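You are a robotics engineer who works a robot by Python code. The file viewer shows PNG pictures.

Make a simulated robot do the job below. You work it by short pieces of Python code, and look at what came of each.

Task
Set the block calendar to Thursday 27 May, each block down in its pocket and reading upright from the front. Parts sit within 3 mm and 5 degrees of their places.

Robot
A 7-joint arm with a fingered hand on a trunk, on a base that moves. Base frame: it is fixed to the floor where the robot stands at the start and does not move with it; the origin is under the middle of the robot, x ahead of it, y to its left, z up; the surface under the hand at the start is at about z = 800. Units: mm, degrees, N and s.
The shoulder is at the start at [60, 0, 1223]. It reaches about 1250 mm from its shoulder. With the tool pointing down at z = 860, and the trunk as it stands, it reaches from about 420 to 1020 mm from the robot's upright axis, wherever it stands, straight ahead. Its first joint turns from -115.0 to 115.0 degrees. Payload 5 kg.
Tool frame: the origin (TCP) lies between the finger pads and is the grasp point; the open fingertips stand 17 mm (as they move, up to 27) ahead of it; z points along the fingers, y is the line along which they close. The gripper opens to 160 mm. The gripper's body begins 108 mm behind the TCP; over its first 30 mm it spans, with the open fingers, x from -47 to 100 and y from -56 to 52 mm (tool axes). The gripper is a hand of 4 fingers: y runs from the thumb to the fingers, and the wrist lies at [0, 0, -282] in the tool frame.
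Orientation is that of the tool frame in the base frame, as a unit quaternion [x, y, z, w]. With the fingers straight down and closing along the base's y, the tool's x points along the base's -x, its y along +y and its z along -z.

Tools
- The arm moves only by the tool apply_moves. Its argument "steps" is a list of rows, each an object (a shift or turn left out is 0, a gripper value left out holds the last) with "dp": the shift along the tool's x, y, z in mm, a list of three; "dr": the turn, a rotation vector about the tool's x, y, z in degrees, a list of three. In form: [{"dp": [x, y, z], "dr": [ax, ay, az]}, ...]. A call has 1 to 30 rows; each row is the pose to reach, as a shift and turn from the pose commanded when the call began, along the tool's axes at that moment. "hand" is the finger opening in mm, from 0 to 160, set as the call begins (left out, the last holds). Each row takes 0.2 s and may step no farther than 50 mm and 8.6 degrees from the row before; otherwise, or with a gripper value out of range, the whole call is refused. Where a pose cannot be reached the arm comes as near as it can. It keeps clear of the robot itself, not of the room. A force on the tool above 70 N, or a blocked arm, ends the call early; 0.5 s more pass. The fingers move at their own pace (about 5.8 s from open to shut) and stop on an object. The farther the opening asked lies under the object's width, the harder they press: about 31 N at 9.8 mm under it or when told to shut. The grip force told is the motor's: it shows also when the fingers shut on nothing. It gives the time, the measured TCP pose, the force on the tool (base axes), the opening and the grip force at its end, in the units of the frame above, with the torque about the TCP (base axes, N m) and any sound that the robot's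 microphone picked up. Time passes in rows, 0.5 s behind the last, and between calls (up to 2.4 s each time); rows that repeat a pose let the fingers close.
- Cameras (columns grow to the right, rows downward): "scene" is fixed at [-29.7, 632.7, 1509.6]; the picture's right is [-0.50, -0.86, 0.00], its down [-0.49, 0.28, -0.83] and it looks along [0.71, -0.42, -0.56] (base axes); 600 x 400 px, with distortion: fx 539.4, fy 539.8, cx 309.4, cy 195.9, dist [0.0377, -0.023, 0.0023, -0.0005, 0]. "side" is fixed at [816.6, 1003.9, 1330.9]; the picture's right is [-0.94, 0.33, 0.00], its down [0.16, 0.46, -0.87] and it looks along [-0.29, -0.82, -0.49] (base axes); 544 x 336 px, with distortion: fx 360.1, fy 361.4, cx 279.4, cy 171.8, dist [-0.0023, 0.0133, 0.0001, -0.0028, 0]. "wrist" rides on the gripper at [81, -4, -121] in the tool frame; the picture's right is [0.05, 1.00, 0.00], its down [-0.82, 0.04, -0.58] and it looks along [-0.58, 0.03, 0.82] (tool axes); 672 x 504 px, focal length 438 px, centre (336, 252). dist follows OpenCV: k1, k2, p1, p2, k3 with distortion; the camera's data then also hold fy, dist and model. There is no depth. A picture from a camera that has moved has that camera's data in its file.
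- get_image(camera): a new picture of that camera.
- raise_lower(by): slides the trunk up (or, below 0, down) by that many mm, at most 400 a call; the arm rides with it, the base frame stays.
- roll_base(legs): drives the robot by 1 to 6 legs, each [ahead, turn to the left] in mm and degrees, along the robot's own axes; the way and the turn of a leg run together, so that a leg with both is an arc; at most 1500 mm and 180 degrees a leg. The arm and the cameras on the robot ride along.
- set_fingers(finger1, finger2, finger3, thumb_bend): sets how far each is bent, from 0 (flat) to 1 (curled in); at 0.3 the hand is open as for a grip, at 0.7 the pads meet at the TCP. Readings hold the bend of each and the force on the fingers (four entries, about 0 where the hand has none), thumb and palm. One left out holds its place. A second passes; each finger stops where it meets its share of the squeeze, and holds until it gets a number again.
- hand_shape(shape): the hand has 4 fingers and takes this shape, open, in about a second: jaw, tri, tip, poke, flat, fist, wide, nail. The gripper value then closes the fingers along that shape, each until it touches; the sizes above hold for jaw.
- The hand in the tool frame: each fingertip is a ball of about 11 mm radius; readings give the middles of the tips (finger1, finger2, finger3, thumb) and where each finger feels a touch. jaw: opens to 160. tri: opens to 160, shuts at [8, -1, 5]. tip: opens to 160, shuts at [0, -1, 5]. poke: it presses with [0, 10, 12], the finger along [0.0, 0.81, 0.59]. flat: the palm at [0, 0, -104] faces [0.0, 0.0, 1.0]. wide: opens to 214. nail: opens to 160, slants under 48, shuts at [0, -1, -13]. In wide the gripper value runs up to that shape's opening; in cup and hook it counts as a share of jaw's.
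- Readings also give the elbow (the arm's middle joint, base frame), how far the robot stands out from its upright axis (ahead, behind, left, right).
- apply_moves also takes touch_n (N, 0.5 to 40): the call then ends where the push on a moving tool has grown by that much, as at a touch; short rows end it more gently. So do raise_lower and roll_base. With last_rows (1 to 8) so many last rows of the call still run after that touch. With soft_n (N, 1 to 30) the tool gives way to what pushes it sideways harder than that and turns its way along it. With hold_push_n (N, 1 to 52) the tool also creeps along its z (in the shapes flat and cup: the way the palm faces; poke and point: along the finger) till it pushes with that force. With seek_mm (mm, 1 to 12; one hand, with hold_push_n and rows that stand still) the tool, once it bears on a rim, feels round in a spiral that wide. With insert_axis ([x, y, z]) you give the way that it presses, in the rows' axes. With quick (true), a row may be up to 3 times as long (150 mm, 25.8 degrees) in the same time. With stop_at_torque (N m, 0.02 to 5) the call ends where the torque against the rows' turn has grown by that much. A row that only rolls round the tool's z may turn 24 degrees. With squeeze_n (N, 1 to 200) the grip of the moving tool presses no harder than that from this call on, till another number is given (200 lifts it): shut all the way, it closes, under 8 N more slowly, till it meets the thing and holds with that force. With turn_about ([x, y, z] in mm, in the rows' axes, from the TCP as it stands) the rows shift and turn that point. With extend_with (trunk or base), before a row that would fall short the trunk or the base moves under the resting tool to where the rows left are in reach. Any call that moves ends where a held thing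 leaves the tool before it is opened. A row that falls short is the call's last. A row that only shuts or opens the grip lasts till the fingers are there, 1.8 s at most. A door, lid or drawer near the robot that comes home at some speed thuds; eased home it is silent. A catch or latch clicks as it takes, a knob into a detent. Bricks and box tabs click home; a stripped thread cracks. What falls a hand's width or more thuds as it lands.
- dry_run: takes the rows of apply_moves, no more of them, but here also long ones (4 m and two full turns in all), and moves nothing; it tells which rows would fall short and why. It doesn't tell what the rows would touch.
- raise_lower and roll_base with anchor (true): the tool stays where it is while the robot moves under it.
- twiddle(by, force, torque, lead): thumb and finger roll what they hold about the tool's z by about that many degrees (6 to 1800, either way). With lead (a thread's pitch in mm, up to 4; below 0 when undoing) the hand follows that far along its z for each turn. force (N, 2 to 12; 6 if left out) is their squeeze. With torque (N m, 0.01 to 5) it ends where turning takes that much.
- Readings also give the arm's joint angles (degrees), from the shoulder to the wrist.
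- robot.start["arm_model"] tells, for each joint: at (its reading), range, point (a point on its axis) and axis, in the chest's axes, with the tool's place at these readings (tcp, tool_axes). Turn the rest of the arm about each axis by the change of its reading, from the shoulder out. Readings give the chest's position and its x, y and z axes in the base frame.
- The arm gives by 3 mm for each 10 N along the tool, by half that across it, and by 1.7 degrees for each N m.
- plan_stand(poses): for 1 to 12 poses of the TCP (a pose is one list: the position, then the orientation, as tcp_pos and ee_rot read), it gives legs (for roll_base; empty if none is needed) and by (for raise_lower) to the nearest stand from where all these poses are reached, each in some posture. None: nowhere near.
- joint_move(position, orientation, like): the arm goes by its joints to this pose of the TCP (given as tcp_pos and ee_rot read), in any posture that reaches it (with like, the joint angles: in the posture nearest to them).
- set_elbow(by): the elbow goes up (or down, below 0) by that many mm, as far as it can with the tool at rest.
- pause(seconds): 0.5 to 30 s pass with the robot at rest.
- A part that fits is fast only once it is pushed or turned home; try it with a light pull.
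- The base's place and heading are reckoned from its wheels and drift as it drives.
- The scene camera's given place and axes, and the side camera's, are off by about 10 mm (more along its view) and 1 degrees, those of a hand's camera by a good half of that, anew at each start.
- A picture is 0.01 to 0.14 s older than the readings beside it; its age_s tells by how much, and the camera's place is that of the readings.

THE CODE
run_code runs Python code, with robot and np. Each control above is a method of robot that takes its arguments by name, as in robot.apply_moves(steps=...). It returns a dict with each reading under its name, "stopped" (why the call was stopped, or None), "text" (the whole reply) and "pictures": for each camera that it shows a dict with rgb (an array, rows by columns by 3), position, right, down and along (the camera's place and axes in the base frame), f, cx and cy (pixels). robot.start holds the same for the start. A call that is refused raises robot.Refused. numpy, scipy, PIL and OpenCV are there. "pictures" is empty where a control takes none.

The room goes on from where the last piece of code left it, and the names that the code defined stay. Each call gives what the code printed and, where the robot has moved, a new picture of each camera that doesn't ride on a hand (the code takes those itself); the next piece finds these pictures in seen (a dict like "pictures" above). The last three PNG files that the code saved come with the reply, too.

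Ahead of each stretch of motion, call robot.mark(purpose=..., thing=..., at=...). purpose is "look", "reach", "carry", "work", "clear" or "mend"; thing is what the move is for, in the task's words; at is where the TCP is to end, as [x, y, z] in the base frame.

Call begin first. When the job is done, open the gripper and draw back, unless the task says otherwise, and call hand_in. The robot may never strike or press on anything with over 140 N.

Request:
begin()

```text
The code runs in /workdir/runs/start0.
time_s: 0.0
tcp_pos: [525.9, 363.6, 1117.2]
ee_rot: [0.0, 1.0, 0.0, -0.001]
wrist_force: [-0.2, 0.8, 0.3]
moment: [0.02, 0.02, 0.05]
grip_width: 160.0
finger_force: 0.0
shape: jaw
bend: [0.3, 0.3, 0.3, 0.3]
finger forces: [0.0, 0.0, 0.0, 0.1, 0.1, 0.0]
fingertips: [[30.3, 90.3, 7.0], [-0.4, 90.2, 7.5], [-29.5, 89.8, 6.3], [0.5, -92.2, 3.7]]
joint angles: [-17.3, 22.6, 25.1, 111.0, -12.5, 49.1, -41.0]
elbow: [271.2, 86.4, 1667.6]
trunk travel left (down, up): [-578.0, 412.0]
robot x, y, heading: [-3.9, -1.6, 0.1]
stands out: [593.0, 310.0, 465.0, 350.0]
chest position: [0.2, 0.1, 1223.7]
chest axes: [[1.0, 0.0, -0.0001], [0.0, 1.0, -0.0002], [0.0001, 0.0002, 1.0]]
at 0 s; pictures: scene, side
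```

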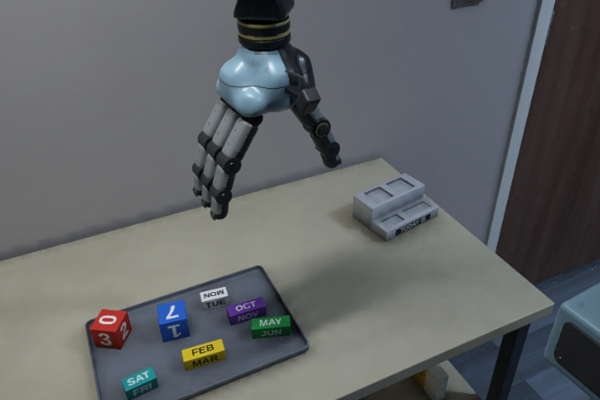

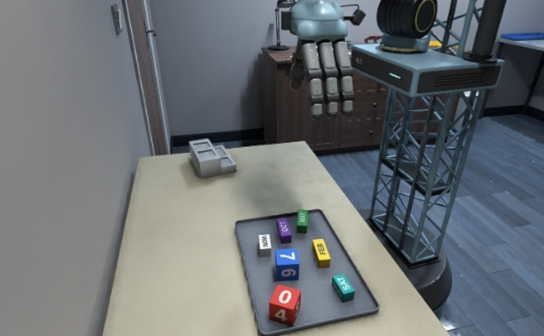

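```python
from PIL import Image
import cv2
print(robot.start.keys())
print(robot.start['arm_model'])
def getpic(cam):
    r=robot.get_image(camera=cam)
    return r['pictures'][cam]
P={c:getpic(c) for c in ['scene','side','wrist']}
for c,p in P.items():
    print(c,{k:(v if k!='rgb' else v.shape) for k,v in p.items()})
def crop(p,box,s,name):
    im=Image.fromarray(p['rgb']).crop(box)
    im=im.resize((int(im.width*s),int(im.height*s)),Image.BICUBIC); im.save(name)
crop(P['scene'],(70,250,330,400),5,'a.png')
crop(P['side'],(220,190,400,336),6,'b.png')
crop(P['wrist'],(0,0,672,504),2,'c.png')
```

```text
dict_keys(['stopped', 'text', 'time_s', 'tcp_pos', 'ee_rot', 'wrist_force', 'moment', 'grip_width', 'finger_force', 'shape', 'bend', 'finger forces', 'fingertips', 'joint angles', 'elbow', 'trunk travel left (down, up)', 'robot x, y, heading', 'stands out', 'chest position', 'chest axes', 'pictures', 'arm_model'])
{'at': [-17.34, 22.57, 25.11, 111.0, -12.46, 49.05, -41.02], 'range': [[-112.0, 112.0], [-18.0, 155.0], [-147.0, 147.0], [2.0, 147.0], [-164.0, 164.0], [-115.0, 115.0], [-172.0, 172.0]], 'point': [[59.9, -0.2, -99.9], [59.9, -0.2, 0.1], [114.8, 16.9, 138.4], [271.8, 85.1, 446.1], [370.1, 183.8, 381.3], [525.4, 362.4, 176.0], [525.4, 362.4, 106.0]], 'axis': [[0.0001, 0.0002, -1.0], [-0.2981, 0.9545, 0.0002], [0.3663, 0.1142, 0.9234], [-0.6439, 0.7475, 0.163], [0.4958, 0.57, -0.6553], [-0.7545, 0.6563, 0.0], [0.0001, 0.0001, -1.0]], 'slides': [False, False, False, False, False, False, False], 'tcp': [525.5, 362.5, -105.8], 'tool_axes': [[-1.0, 0.0, -0.0001], [0.0, 1.0, 0.0001], [0.0001, 0.0001, -1.0]]}
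scene {'position': array([ -29.7,  632.7, 1509.6]), 'right': array([-0.503 , -0.8643,  0.    ]), 'down': array([-0.4868,  0.2833, -0.8263]), 'along': array([ 0.7142, -0.4156, -0.5632]), 'f': 539.4, 'cx': 309.4, 'cy': 195.9, 'fy': 539.8, 'dist': array([ 0.0377, -0.023 ,  0.0023, -0.0005,  0.    ]), 'model': 'radial', 'age_s': 0.046, 'rgb': (400, 600, 3)}
side {'position': array([ 816.6, 1003.9, 1330.9]), 'right': array([-0.9426,  0.3339,  0.    ]), 'down': array([ 0.1635,  0.4617, -0.8719]), 'along': array([-0.2911, -0.8218, -0.4898]), 'f': 360.1, 'cx': 279.4, 'cy': 171.8, 'fy': 361.4, 'dist': array([-0.0023,  0.0133,  0.0001, -0.0028,  0.    ]), 'model': 'radial', 'age_s': 0.023, 'rgb': (336, 544, 3)}
wrist {'position': array([ 444.3,  359. , 1238.7]), 'right': array([-5.140e-02,  9.987e-01, -6.000e-04]), 'down': array([0.8155, 0.0423, 0.5772]), 'along': array([ 0.5765,  0.0292, -0.8166]), 'f': 437.9, 'cx': 336.0, 'cy': 252.0, 'age_s': 0.041, 'rgb': (504, 672, 3)}
at 0 s; pictures: a.png, b.png, c.png
```

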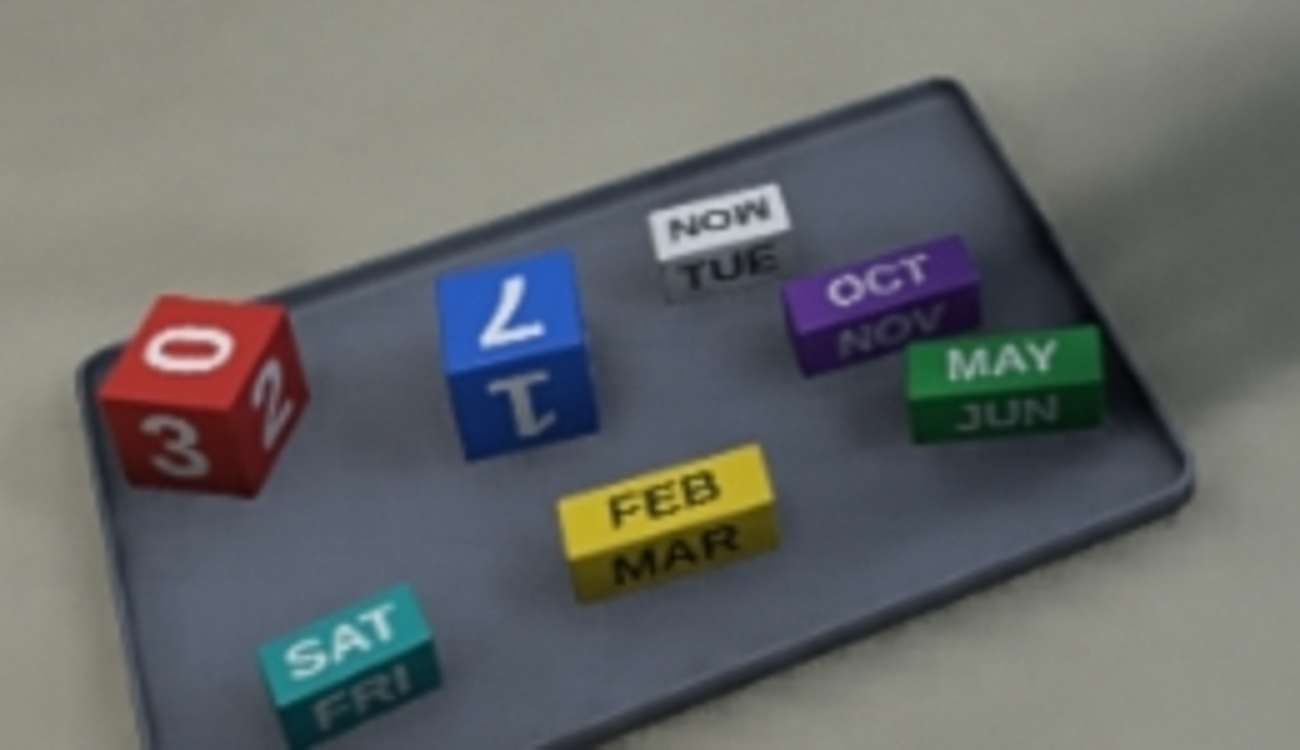

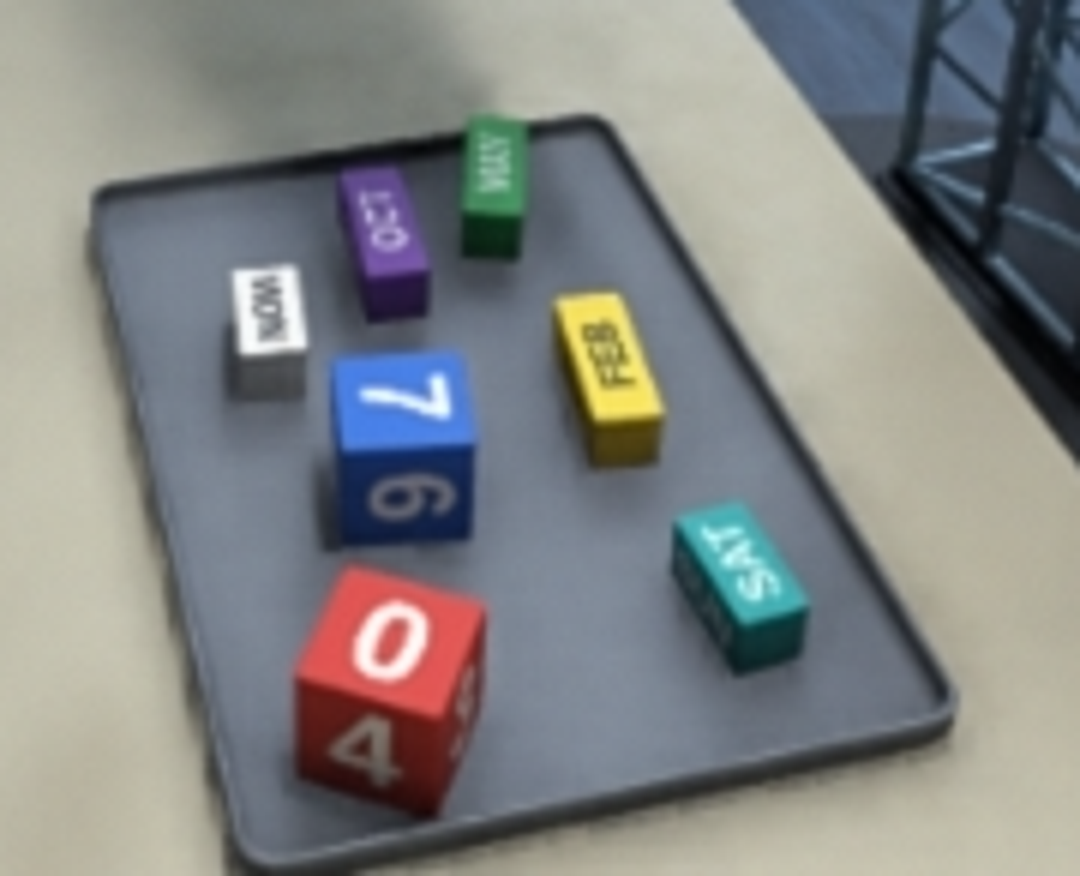

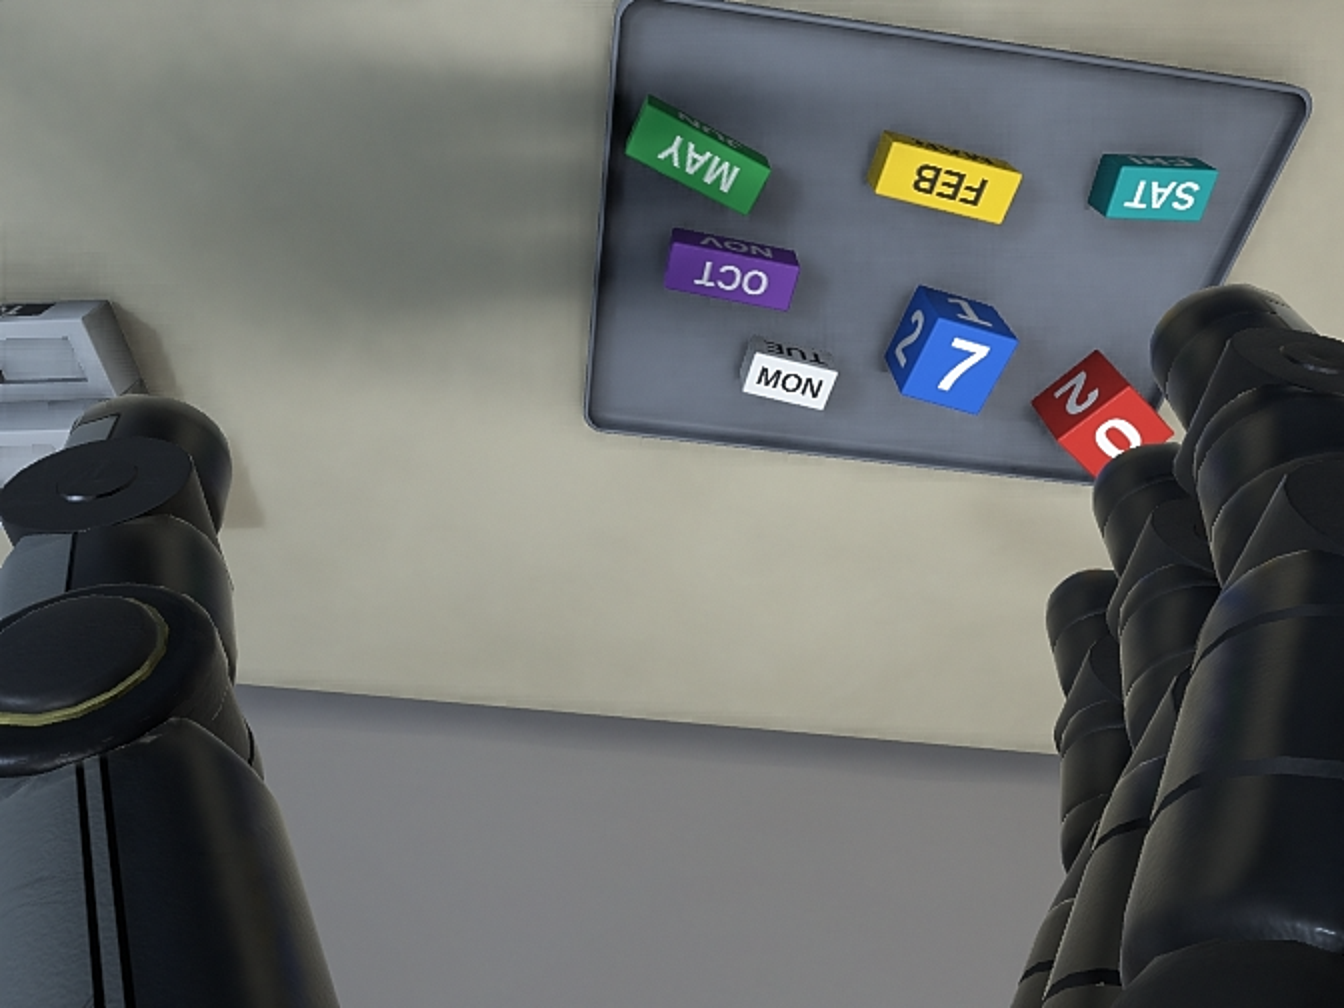

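```python
def avgpic(cam,n=8):
    ps=[getpic(cam) for i in range(n)]
    p=dict(ps[-1]); p['rgb']=np.clip(np.mean([q['rgb'].astype(float) for q in ps],0)+.5,0,255).astype(np.uint8)
    return p
P0={c:avgpic(c) for c in ['scene','side','wrist']}
crop(P0['scene'],(340,160,450,250),11,'a.png')
crop(P0['side'],(175,130,250,185),14,'b.png')
crop(P0['side'],(320,265,370,310),18,'c.png')
```

```text
at 0 s; pictures: a.png, b.png, c.png
```

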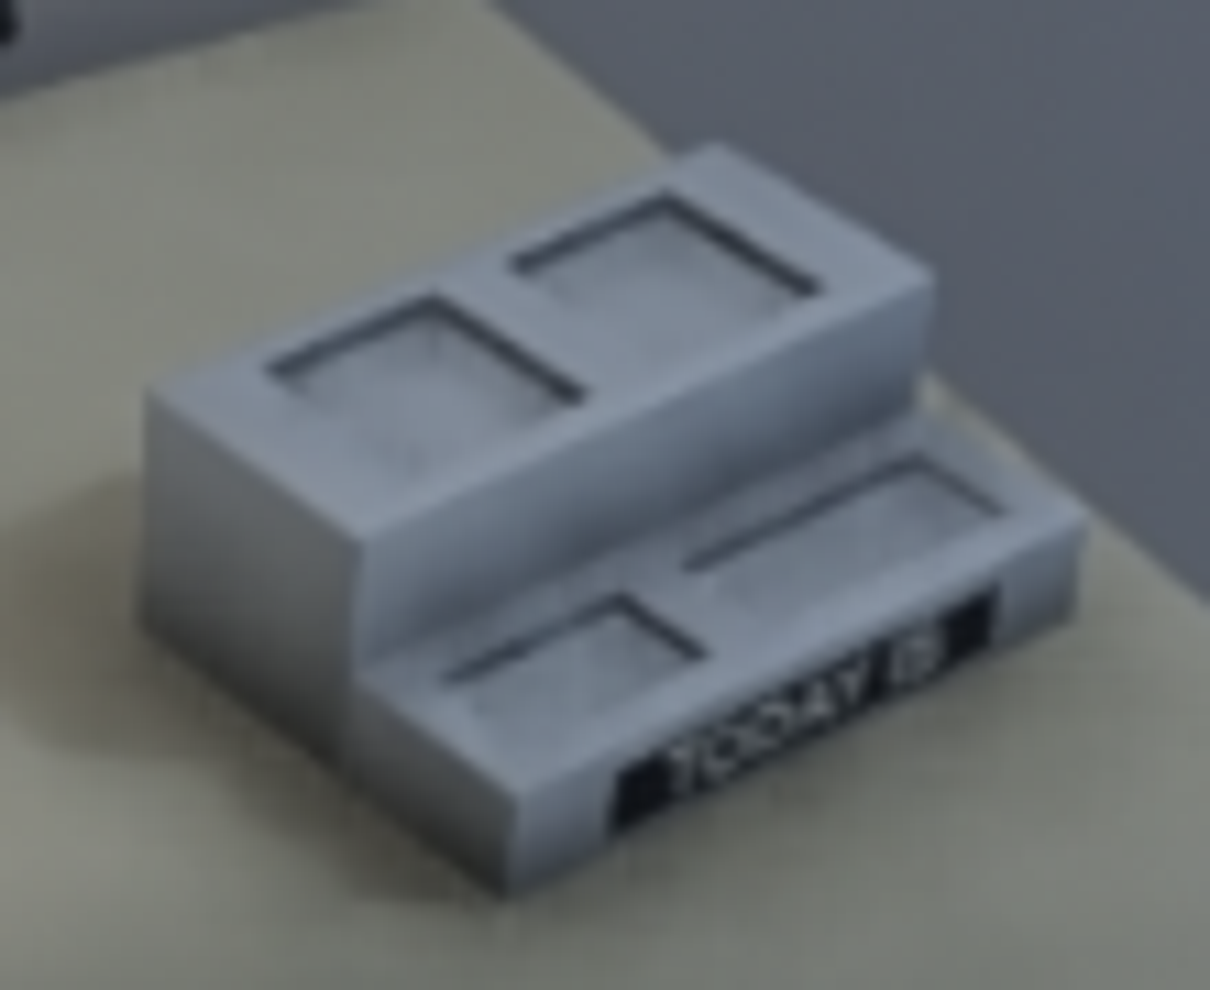

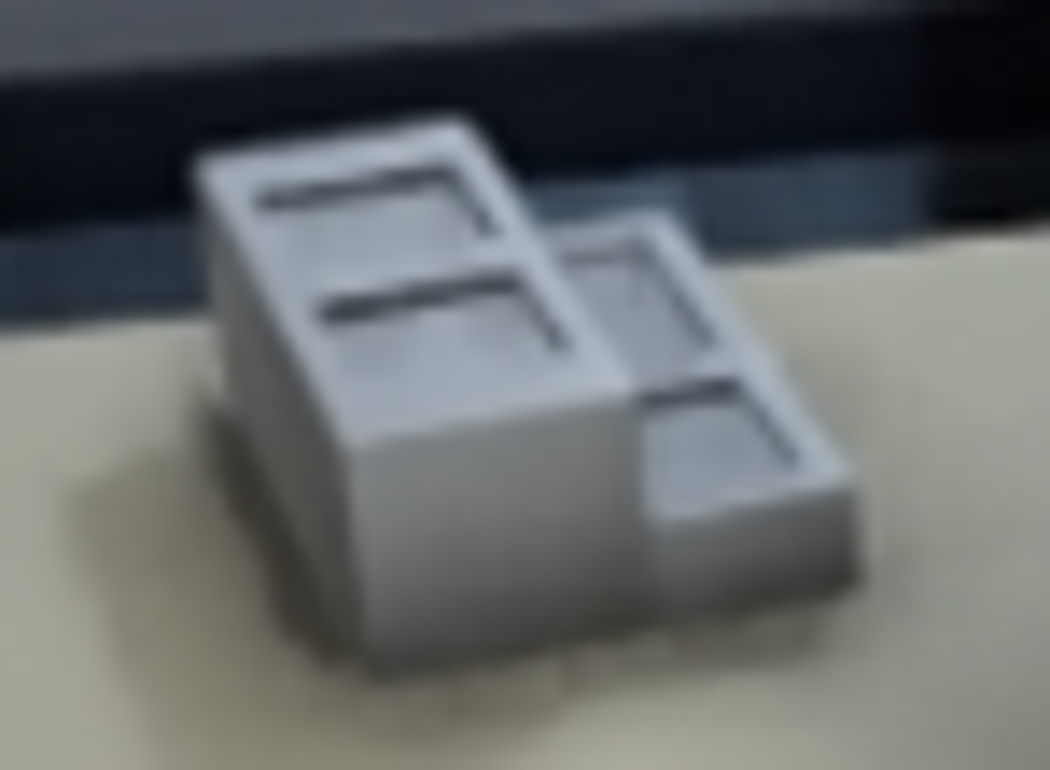

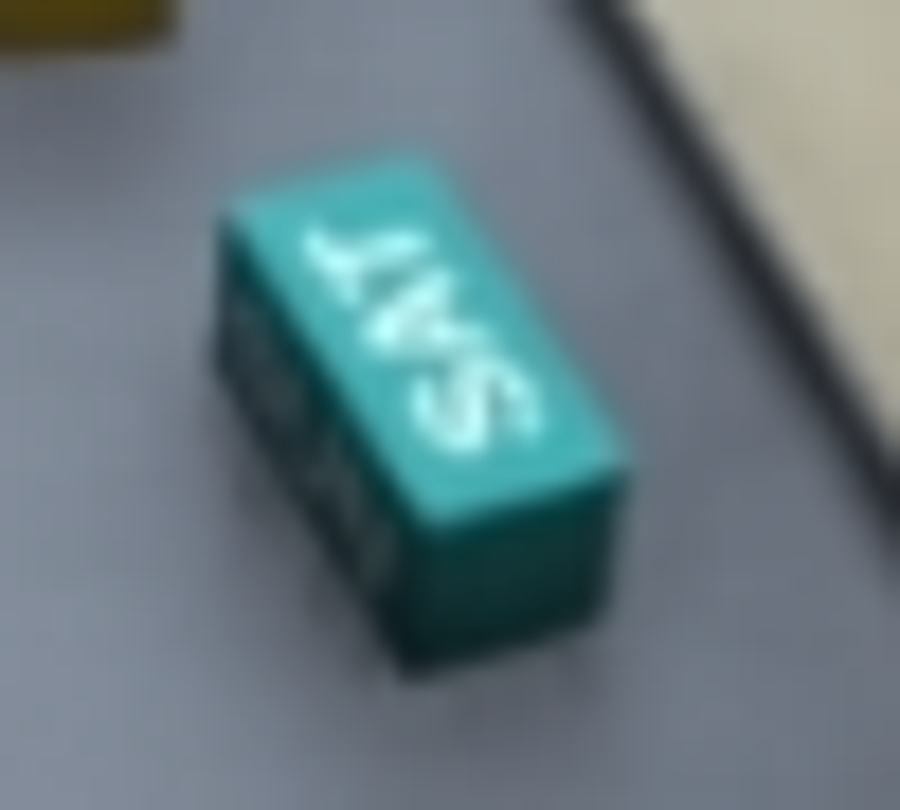

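```python
from PIL import ImageDraw
from scipy.spatial.transform import Rotation as Rot
from scipy.optimize import least_squares
def gcrop(p,box,s,name,step=10,gain=1.0,gamma=1.0):
    a=p['rgb'].astype(float)/255
    a=np.clip(gain*a**gamma,0,1)
    im=Image.fromarray((a*255).astype(np.uint8)).crop(box)
    im=im.resize((int(im.width*s),int(im.height*s)),Image.BICUBIC)
    d=ImageDraw.Draw(im)
    for u in range((box[0]//step+1)*step,box[2],step):
        x=(u-box[0])*s; d.line([(x,0),(x,8)],fill='yellow'); d.text((x+2,8),str(u),fill='yellow')
    for v in range((box[1]//step+1)*step,box[3],step):
        y=(v-box[1])*s; d.line([(0,y),(8,y)],fill='yellow'); d.text((10,y-5),str(v),fill='yellow')
    if name: im.save(name)
    return im
gcrop(P0['wrist'],(430,130,600,250),8,'a.png')
gcrop(P0['wrist'],(300,40,440,210),7,'b.png')
gcrop(P0['scene'],(80,290,200,360),10,'c.png')
```

```text
at 0 s; pictures: a.png, b.png, c.png
```

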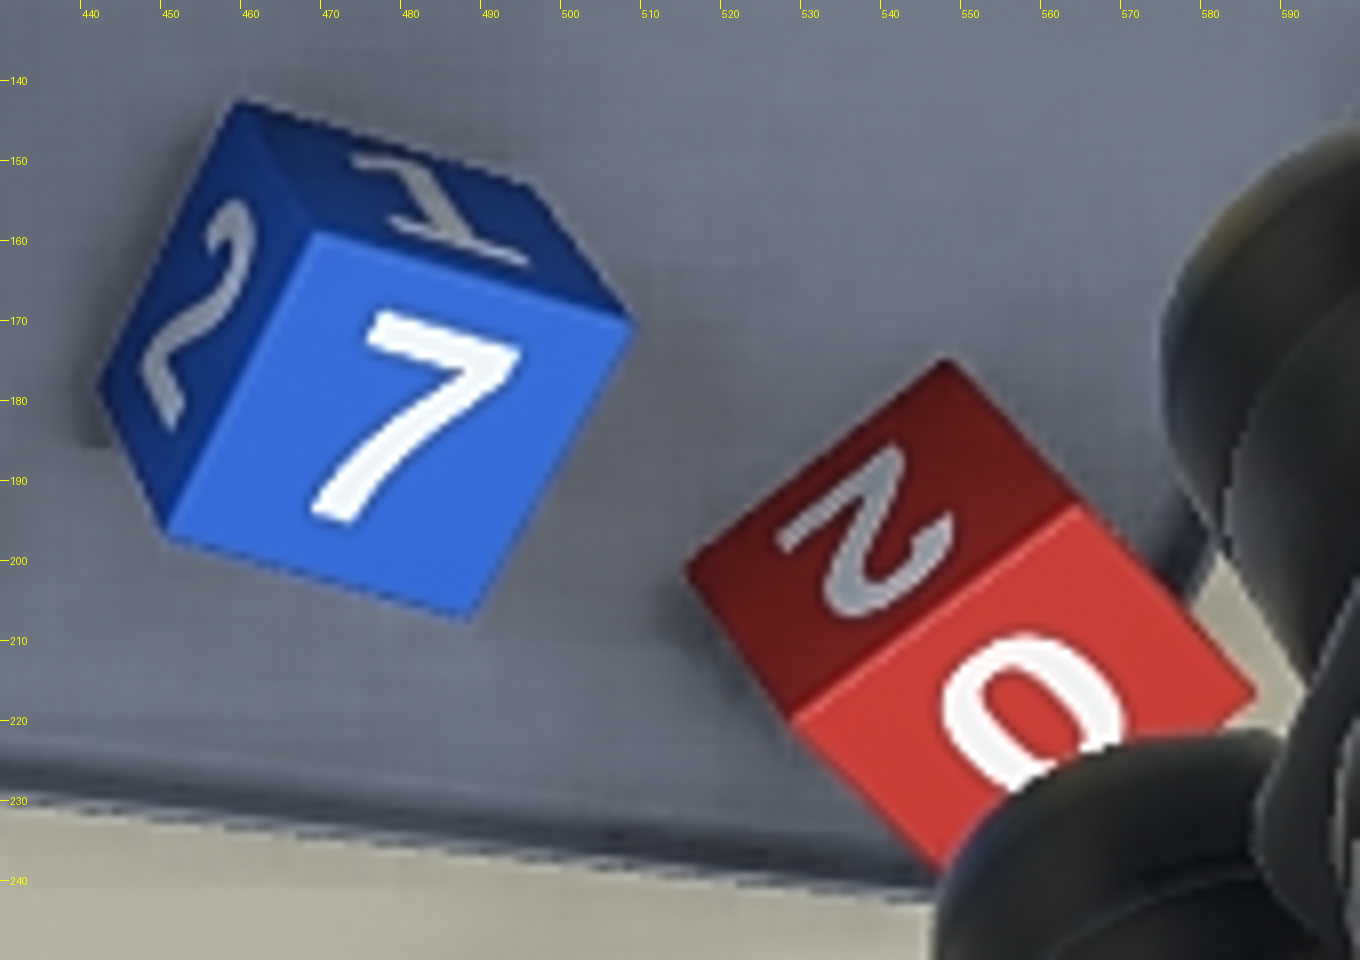

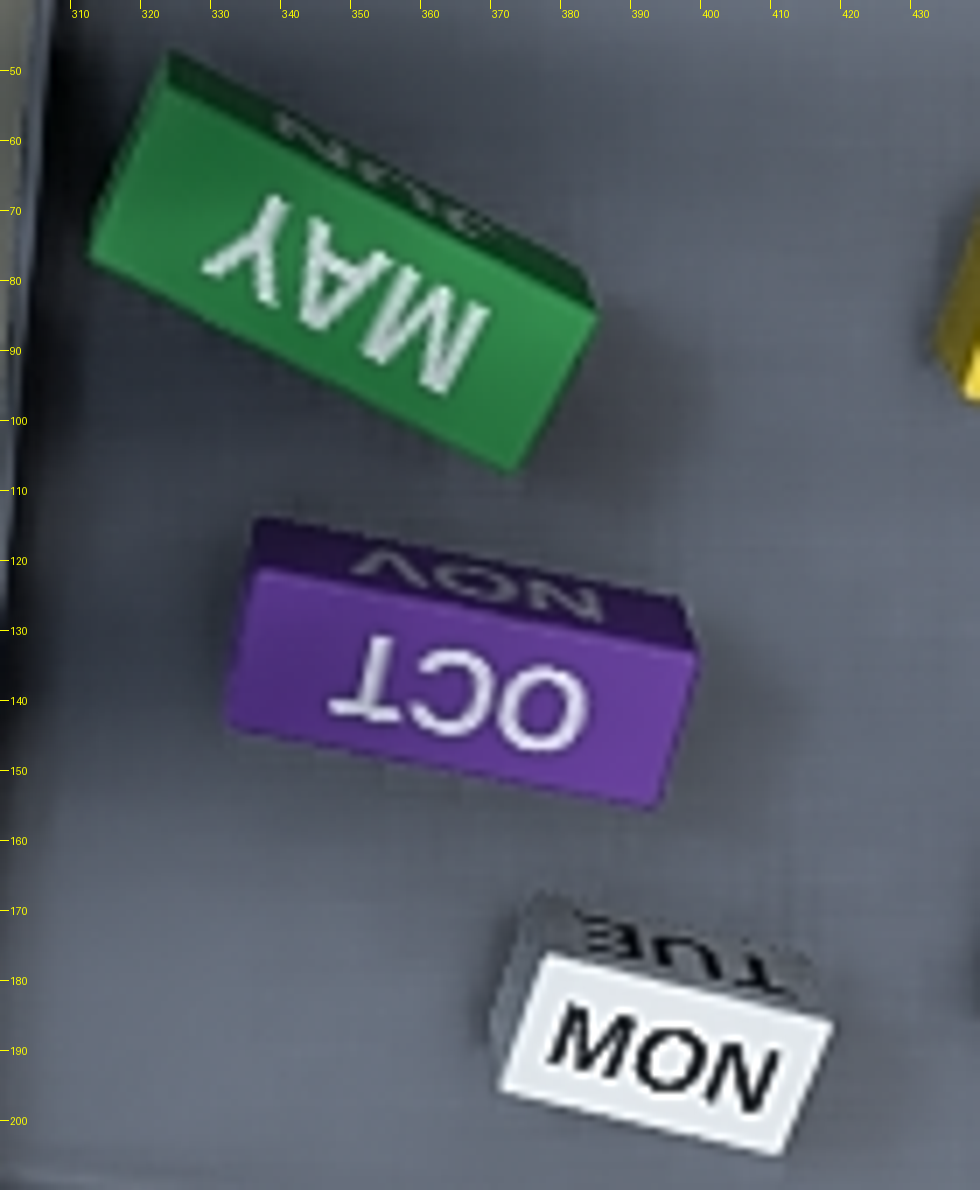

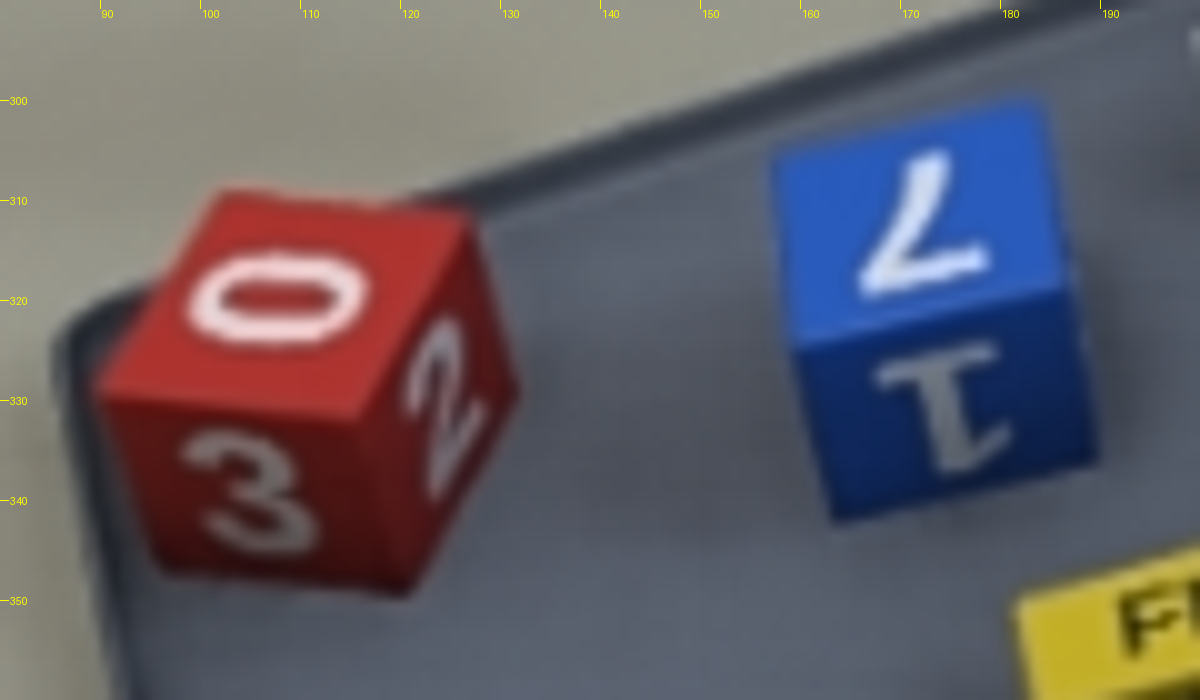

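```python
gcrop(P0['side'],(250,200,360,336),9,'a.png')
gcrop(P0['scene'],(170,275,300,380),10,'b.png')
gcrop(P0['wrist'],(420,50,620,125),7,'c.png')
```

```text
at 0 s; pictures: a.png, b.png, c.png
```

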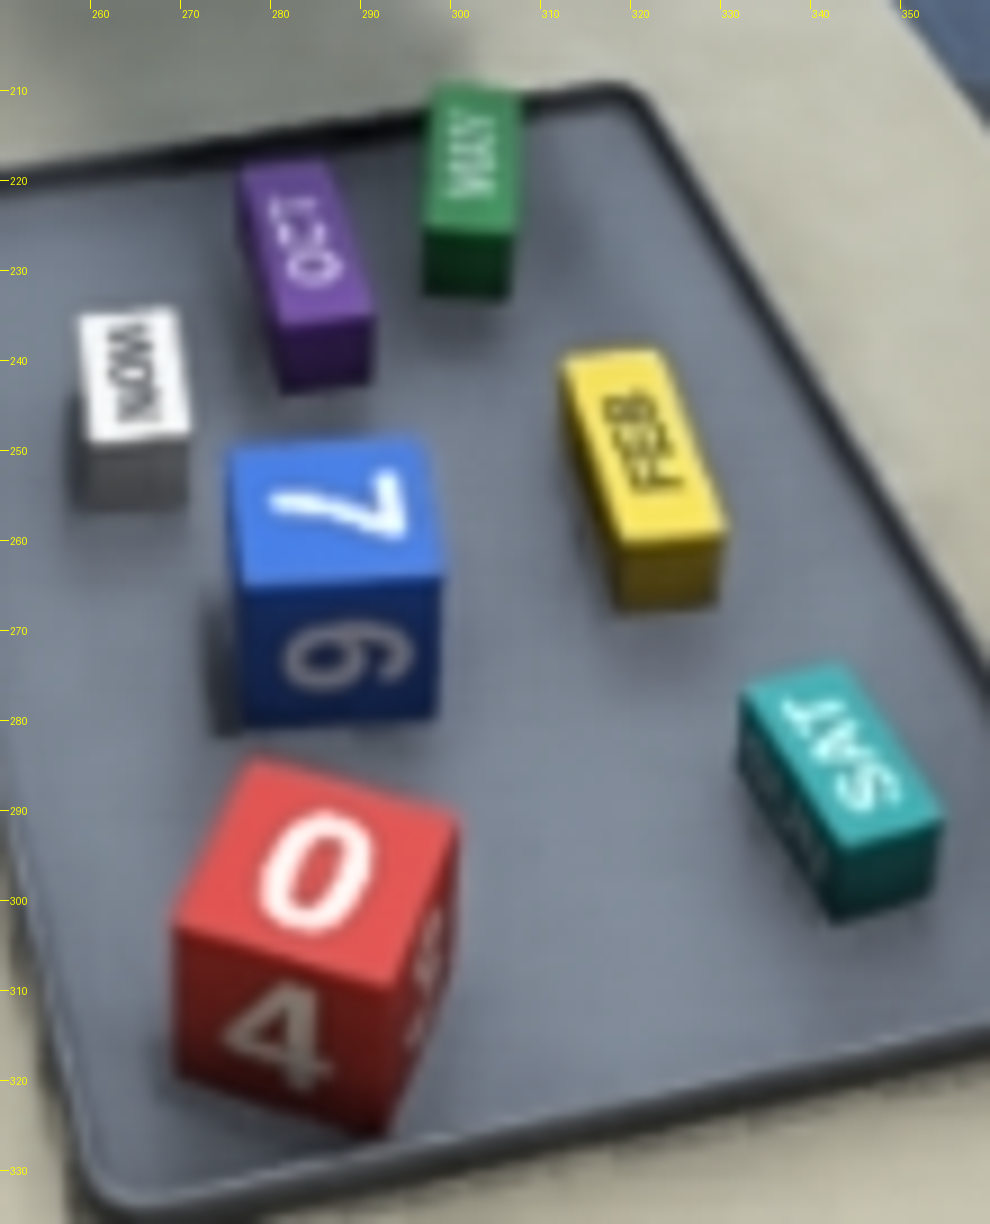

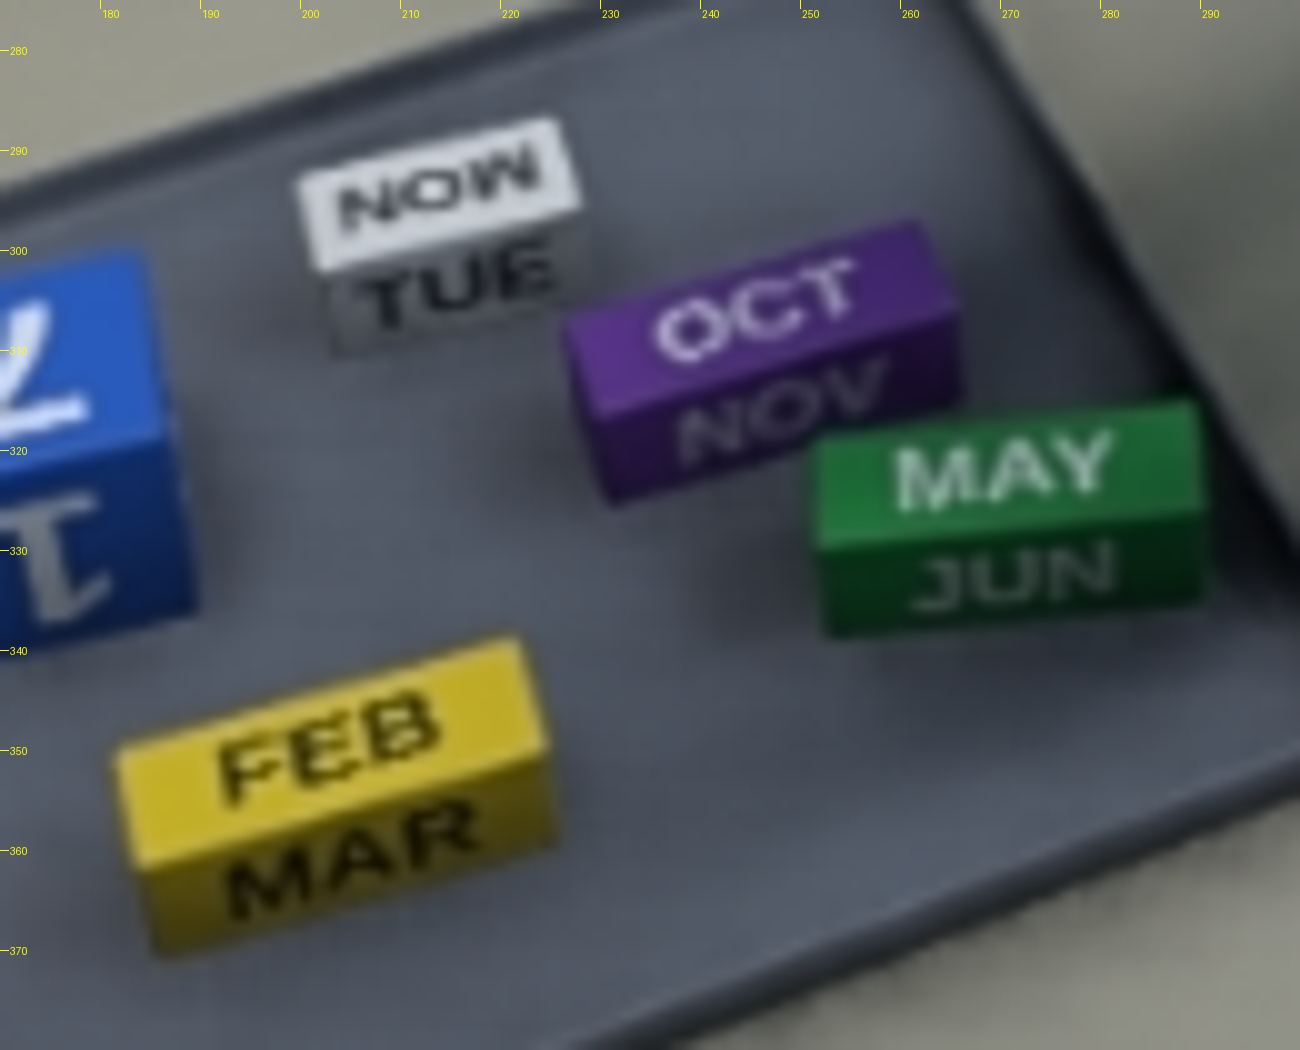

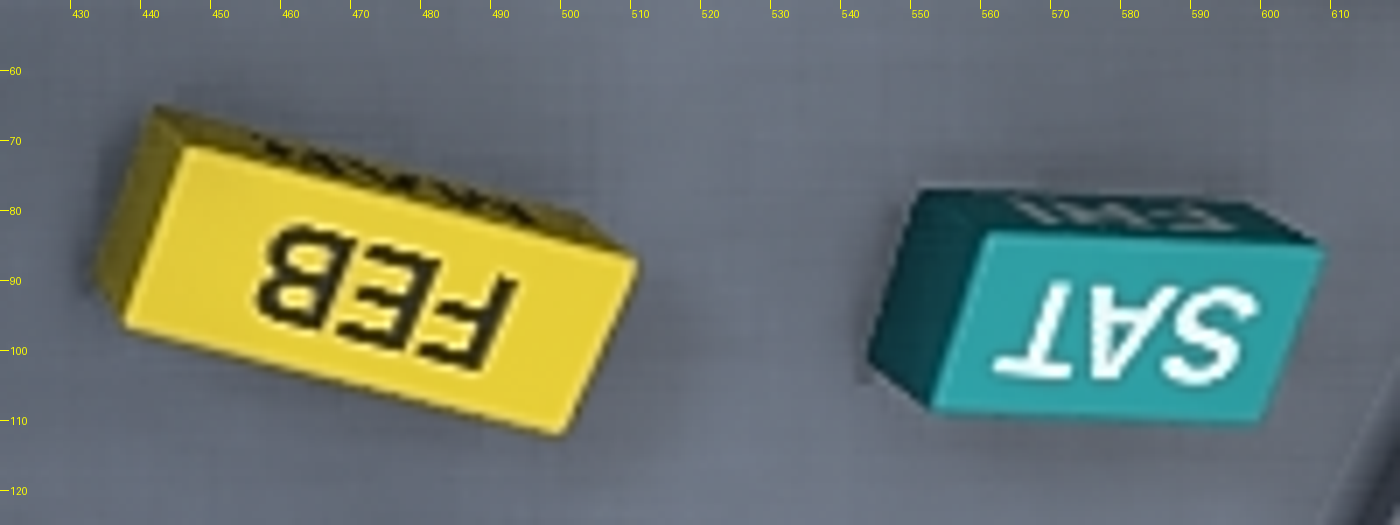

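```python
def camR(p): 
    R=np.array([p['right'],p['down'],p['along']],float).T
    U,_,Vt=np.linalg.svd(R); return U@Vt
def adj(p,d):
    R=camR(p); return p['position']+R@d[:3], R@Rot.from_rotvec(np.radians(d[3:6])).as_matrix()
def proj(p,X,d=np.zeros(6)):
    c,R=adj(p,d); Y=(np.atleast_2d(X)-c)@R
    x=Y[:,0]/Y[:,2]; y=Y[:,1]/Y[:,2]
    if 'dist' in p:
        k1,k2,p1,p2,k3=p['dist']; r2=x*x+y*y; k=1+k1*r2+k2*r2**2+k3*r2**3
        x,y=x*k+2*p1*x*y+p2*(r2+2*x*x), y*k+p1*(r2+2*y*y)+2*p2*x*y
    return np.c_[p['cx']+p['f']*x,p['cy']+p.get('fy',p['f'])*y]
def Rz(a): return Rot.from_euler('z',a,degrees=True).as_matrix()
def Ry(a): return Rot.from_euler('y',a,degrees=True).as_matrix()
def Rx(a): return Rot.from_euler('x',a,degrees=True).as_matrix()
OBS=[]
def add(cam,o,s,obj,pts):
    for k,(u,v) in pts.items(): OBS.append((cam,obj,k,np.array([o[0]+u/s,o[1]+v/s])))
add('wrist',(430,130),8,'blue',{'--t':(316,230),'-+t':(637,322),'++t':(470,623),'+-t':(165,540),'--b':(237,97),'-+b':(533,186),'+-b':(97,385)})
add('scene',(80,290),10,'blue',{'--t':(1065,287),'-+t':(793,345),'++t':(772,152),'+-t':(1040,97),'--b':(1100,465),'-+b':(835,525)})
add('side',(250,200),9,'blue',{'+-t':(228,447),'--t':(422,437),'-+t':(445,575),'++t':(242,587),'-+b':(438,718),'++b':(243,729)})
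add('wrist',(430,130),8,'red',{'--t':(790,720),'-+t':(1078,503),'++t':(1258,693),'--b':(682,570),'-+b':(948,355)})
add('scene',(80,290),10,'red',{'-+t':(357,420),'--t':(472,210),'+-t':(220,188),'++t':(95,393),'-+b':(410,600),'--b':(522,390),'++b':(160,573)})
add('side',(250,200),9,'red',{'++t':(392,987),'+-t':(172,922),'--t':(250,755),'-+t':(462,818),'++b':(385,1138),'+-b':(175,1075)})
add('wrist',(300,40),7,'green',{'--t':(166,85),'-+t':(599,317),'++t':(515,475),'+-t':(88,257),'--b':(171,47),'-+b':(580,268)})
add('scene',(170,275),10,'green',{'++t':(812,435),'+-t':(1197,398),'--t':(1207,508),'-+t':(815,548),'-+b':(825,640),'--b':(1208,602)})
add('side',(250,200),9,'green',{'+-t':(432,82),'--t':(522,86),'-+t':(518,232),'++t':(424,228),'-+b':(511,299),'++b':(422,295)})
add('wrist',(300,40),7,'purple',{'--t':(255,567),'-+t':(698,655),'++t':(659,810),'+-t':(224,728),'--b':(256,516),'-+b':(680,597)})
add('scene',(170,275),10,'purple',{'++t':(565,318),'+-t':(917,218),'--t':(960,312),'-+t':(598,418),'-+b':(612,508),'--b':(965,402)})
add('side',(250,200),9,'purple',{'+-t':(240,165),'--t':(325,157),'-+t':(376,315),'++t':(280,323),'-+b':(371,385),'++b':(281,394)})
add('wrist',(300,40),7,'white',{'--t':(546,952),'-+t':(835,1023),'++t':(781,1157),'+-t':(499,1089),'--b':(534,893)})
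add('scene',(170,275),10,'white',{'++t':(296,177),'+-t':(556,117),'--t':(583,208),'-+t':(316,272),'-+b':(335,360)})
add('side',(250,200),9,'white',{'+-t':(78,314),'--t':(176,306),'-+t':(191,433),'++t':(89,442),'-+b':(188,505),'++b':(92,512)})
add('wrist',(420,50),7,'yellow',{'--t':(185,146),'-+t':(640,260),'++t':(564,436),'+-t':(122,326),'--b':(156,103),'+-b':(95,277)})
add('scene',(170,275),10,'yellow',{'++t':(113,750),'+-t':(518,635),'--t':(549,748),'-+t':(138,868),'-+b':(160,963),'--b':(558,845)})
add('side',(250,200),9,'yellow',{'+-t':(562,356),'--t':(660,348),'-+t':(728,533),'++t':(620,542),'-+b':(717,604),'++b':(615,612)})
add('wrist',(420,50),7,'teal',{'--t':(988,232),'-+t':(1327,247),'++t':(1261,422),'+-t':(930,411),'--b':(920,187),'+-b':(866,358),'-+b':(1245,201)})
add('side',(250,200),9,'teal',{'+-t':(742,685),'--t':(840,660),'-+t':(945,818),'++t':(843,850),'++b':(833,925),'-+b':(932,895),'+-b':(738,760)})
add('scene',(340,160),11,'up',{'++t':(147,390),'+-t':(718,140),'--t':(936,272),'-+t':(362,540),'++b':(140,625)})
add('scene',(340,160),11,'lo',{'-+t':(520,797),'--t':(1087,512),'++t':(357,675),'-+b':(508,897),'--b':(1075,615)})
add('scene',(340,160),11,'pL',{'++t':(262,370),'+-t':(433,290),'--t':(592,397)})
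add('scene',(340,160),11,'pR',{'++t':(503,265),'+-t':(668,188),'--t':(828,290)})
add('scene',(340,160),11,'pD',{'++t':(437,682),'+-t':(620,590),'--t':(714,657)})
add('scene',(340,160),11,'pM',{'++t':(675,567),'+-t':(915,452),'--t':(1010,513)})
add('side',(175,130),14,'up',{'+-t':(192,160),'--t':(462,115),'-+t':(637,390),'++t':(347,447),'++b':(368,680)})
add('side',(175,130),14,'lo',{'--t':(665,207),'-+t':(856,478),'++t':(652,522),'-+b':(860,585)})
add('side',(175,130),14,'pR',{'+-t':(250,192),'--t':(457,162),'-+t':(505,238)})
add('side',(175,130),14,'pL',{'+-t':(312,305),'--t':(522,272),'-+t':(575,355)})
add('side',(175,130),14,'pM',{'--t':(645,238),'-+t':(722,345)})
add('side',(175,130),14,'pD',{'--t':(742,378),'-+t':(808,468)})
M=dict(zt=803.,z0=800.,cube=45.,bw=24.,lm=65.,ld=45.,sx=680.,sy=-80.,sa=0.,W=150.,Du=65.,Dl=45.,Hu=55.,Hl=22.,pc=48.,pcx=32.,pcy=32.,pbx=-22.,pbw=27.,pdy=40.,pdl=48.,pmy=-30.,pml=68.)
for n,(x,y) in dict(blue=(660,510),red=(700,600),green=(530,380),purple=(600,400),white=(670,430),yellow=(540,500),teal=(530,610)).items():
    M[n+'x']=x;M[n+'y']=y;M[n+'a']=0.
M['reda']=40.
for c in ['scene','side','wrist']:
    for i in range(6): M[c+str(i)]=0.
def cd(M,c): return np.array([M[c+str(i)] for i in range(6)])
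def box(M,o):
    # centre, R, half
    if o in('blue','red'): h=np.ones(3)*M['cube']/2
    elif o in('green','purple','yellow'): h=np.array([M['bw'],M['lm'],M['bw']])/2
    elif o in('white','teal'): h=np.array([M['bw'],M['ld'],M['bw']])/2
    else:
        R=Rz(M['sa']); O=np.array([M['sx'],M['sy'],M['z0']]); pd=M.get('pdep',5.); pd2=M.get('pdep2',pd)
        c,h={'up':([M['Du']/2,0,M['Hu']/2],[M['Du']/2,M['W']/2,M['Hu']/2]),
         'lo':([-M['Dl']/2,0,M['Hl']/2],[M['Dl']/2,M['W']/2,M['Hl']/2]),
         'pL':([M['pcx'],M['pcy'],M['Hu']-pd/2],[M['pc']/2,M['pc']/2,pd/2]),
         'pR':([M['pcx'],-M['pcy'],M['Hu']-pd/2],[M['pc']/2,M['pc']/2,pd/2]),
         'pD':([M['pbx'],M['pdy'],M['Hl']-pd2/2],[M['pbw']/2,M['pdl']/2,pd2/2]),
         'pM':([M['pbx'],M['pmy'],M['Hl']-pd2/2],[M['pbw']/2,M['pml']/2,pd2/2])}[o]
        return O+R@np.array(c),R,np.array(h)
    return np.array([M[o+'x'],M[o+'y'],M['zt']+h[2]]),Rz(M[o+'a']),h
def corner(M,o,k):
    c,R,h=box(M,o); s=np.array([1 if ch in '+t' else -1 for ch in k]); return c+R@(h*s)
def fit(M,keys,resf,**kw):
    def f(v):
        m=dict(M); m.update(zip(keys,v)); return resf(m)
    r=least_squares(f,[M[k] for k in keys],**kw)
    m=dict(M); m.update(zip(keys,r.x))
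    cov=np.linalg.pinv(r.jac.T@r.jac)
    return m,dict(zip(keys,np.sqrt(np.diag(cov)))),r
def prior(m):
    return np.r_[cd(m,'scene')/[7,7,12,.7,.7,.7],cd(m,'side')/[7,7,12,.7,.7,.7],cd(m,'wrist')/[4,4,6,.4,.4,.4]]
def res0(m):
    return np.concatenate([(proj(P0[c],corner(m,o,k),cd(m,c))[0]-uv)/.35 for c,o,k,uv in OBS])
M,sd,r=fit(M,list(M),lambda m:np.r_[res0(m),prior(m)])
print(np.sqrt(np.mean(r.fun**2)))
for k in M: print(k,round(M[k],1),'+-',round(sd[k],1),end=' | ')
```

```text
0.6461916247366615
zt 802.5 +- 6.5 | z0 800.2 +- 6.7 | cube 43.0 +- 0.5 | bw 23.1 +- 0.3 | lm 63.1 +- 0.8 | ld 45.4 +- 0.6 | sx 687.7 +- 5.5 | sy -2.9 +- 6.8 | sa 5.2 +- 0.3 | W 149.1 +- 2.0 | Du 61.6 +- 0.9 | Dl 45.2 +- 0.8 | Hu 56.0 +- 0.9 | Hl 24.9 +- 0.7 | pc 45.1 +- 0.7 | pcx 30.9 +- 0.6 | pcy 31.2 +- 0.5 | pbx -24.0 +- 0.6 | pbw 25.8 +- 0.8 | pdy 40.4 +- 0.8 | pdl 46.9 +- 1.2 | pmy -29.6 +- 0.8 | pml 64.1 +- 1.3 | bluex 632.3 +- 4.3 | bluey 510.7 +- 3.7 | bluea -13.8 +- 0.4 | redx 668.2 +- 4.5 | redy 602.7 +- 4.1 | reda 51.6 +- 0.4 | greenx 544.8 +- 4.0 | greeny 375.4 +- 3.7 | greena -23.7 +- 0.3 | purplex 598.5 +- 4.2 | purpley 395.0 +- 3.7 | purplea -8.5 +- 0.3 | whitex 654.2 +- 4.5 | whitey 431.0 +- 3.7 | whitea -12.1 +- 0.4 | yellowx 549.1 +- 3.9 | yellowy 491.4 +- 3.6 | yellowa -10.6 +- 0.3 | tealx 548.9 +- 3.9 | tealy 591.6 +- 3.9 | teala 0.3 +- 0.4 | scene0 0.8 +- 4.4 | scene1 2.0 +- 3.9 | scene2 13.4 +- 8.1 | scene3 -0.3 +- 0.2 | scene4 -0.1 +- 0.3 | scene5 0.7 +- 0.2 | side0 0.2 +- 4.8 | side1 1.3 +- 4.8 | side2 -9.2 +- 8.4 | side3 0.1 +- 0.1 | side4 -0.7 +- 0.3 | side5 -0.7 +- 0.2 | wrist0 -0.3 +- 3.5 | wrist1 -0.1 +- 3.4 | wrist2 -3.5 +- 4.3 | wrist3 -0.0 +- 0.2 | wrist4 -0.1 +- 0.2 | wrist5 0.2 +- 0.2 |
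at 0 s; pictures: none, as the robot has not moved
```

```python
def ray(p,uv,d=np.zeros(6)):
    c,R=adj(p,d)
    x=np.array([(uv[0]-p['cx'])/p['f'],(uv[1]-p['cy'])/p.get('fy',p['f'])])
    if 'dist' in p: x=cv2.undistortPoints(x.reshape(1,1,2),np.eye(3),np.array(p['dist'],float)).ravel()
    v=R@np.r_[x,1]; return c,v/np.linalg.norm(v)
def onz(p,uv,z,d=np.zeros(6)):
    c,v=ray(p,uv,d); return c+v*(z-c[2])/v[2]
gcrop(P0['wrist'],(280,0,400,120),9,'a.png',gamma=.6)
gcrop(P0['scene'],(240,255,320,365),10,'b.png',gamma=.6)
gcrop(P0['side'],(228,200,335,245),12,'c.png',gamma=.6)
```

```text
at 0 s; pictures: a.png, b.png, c.png
```

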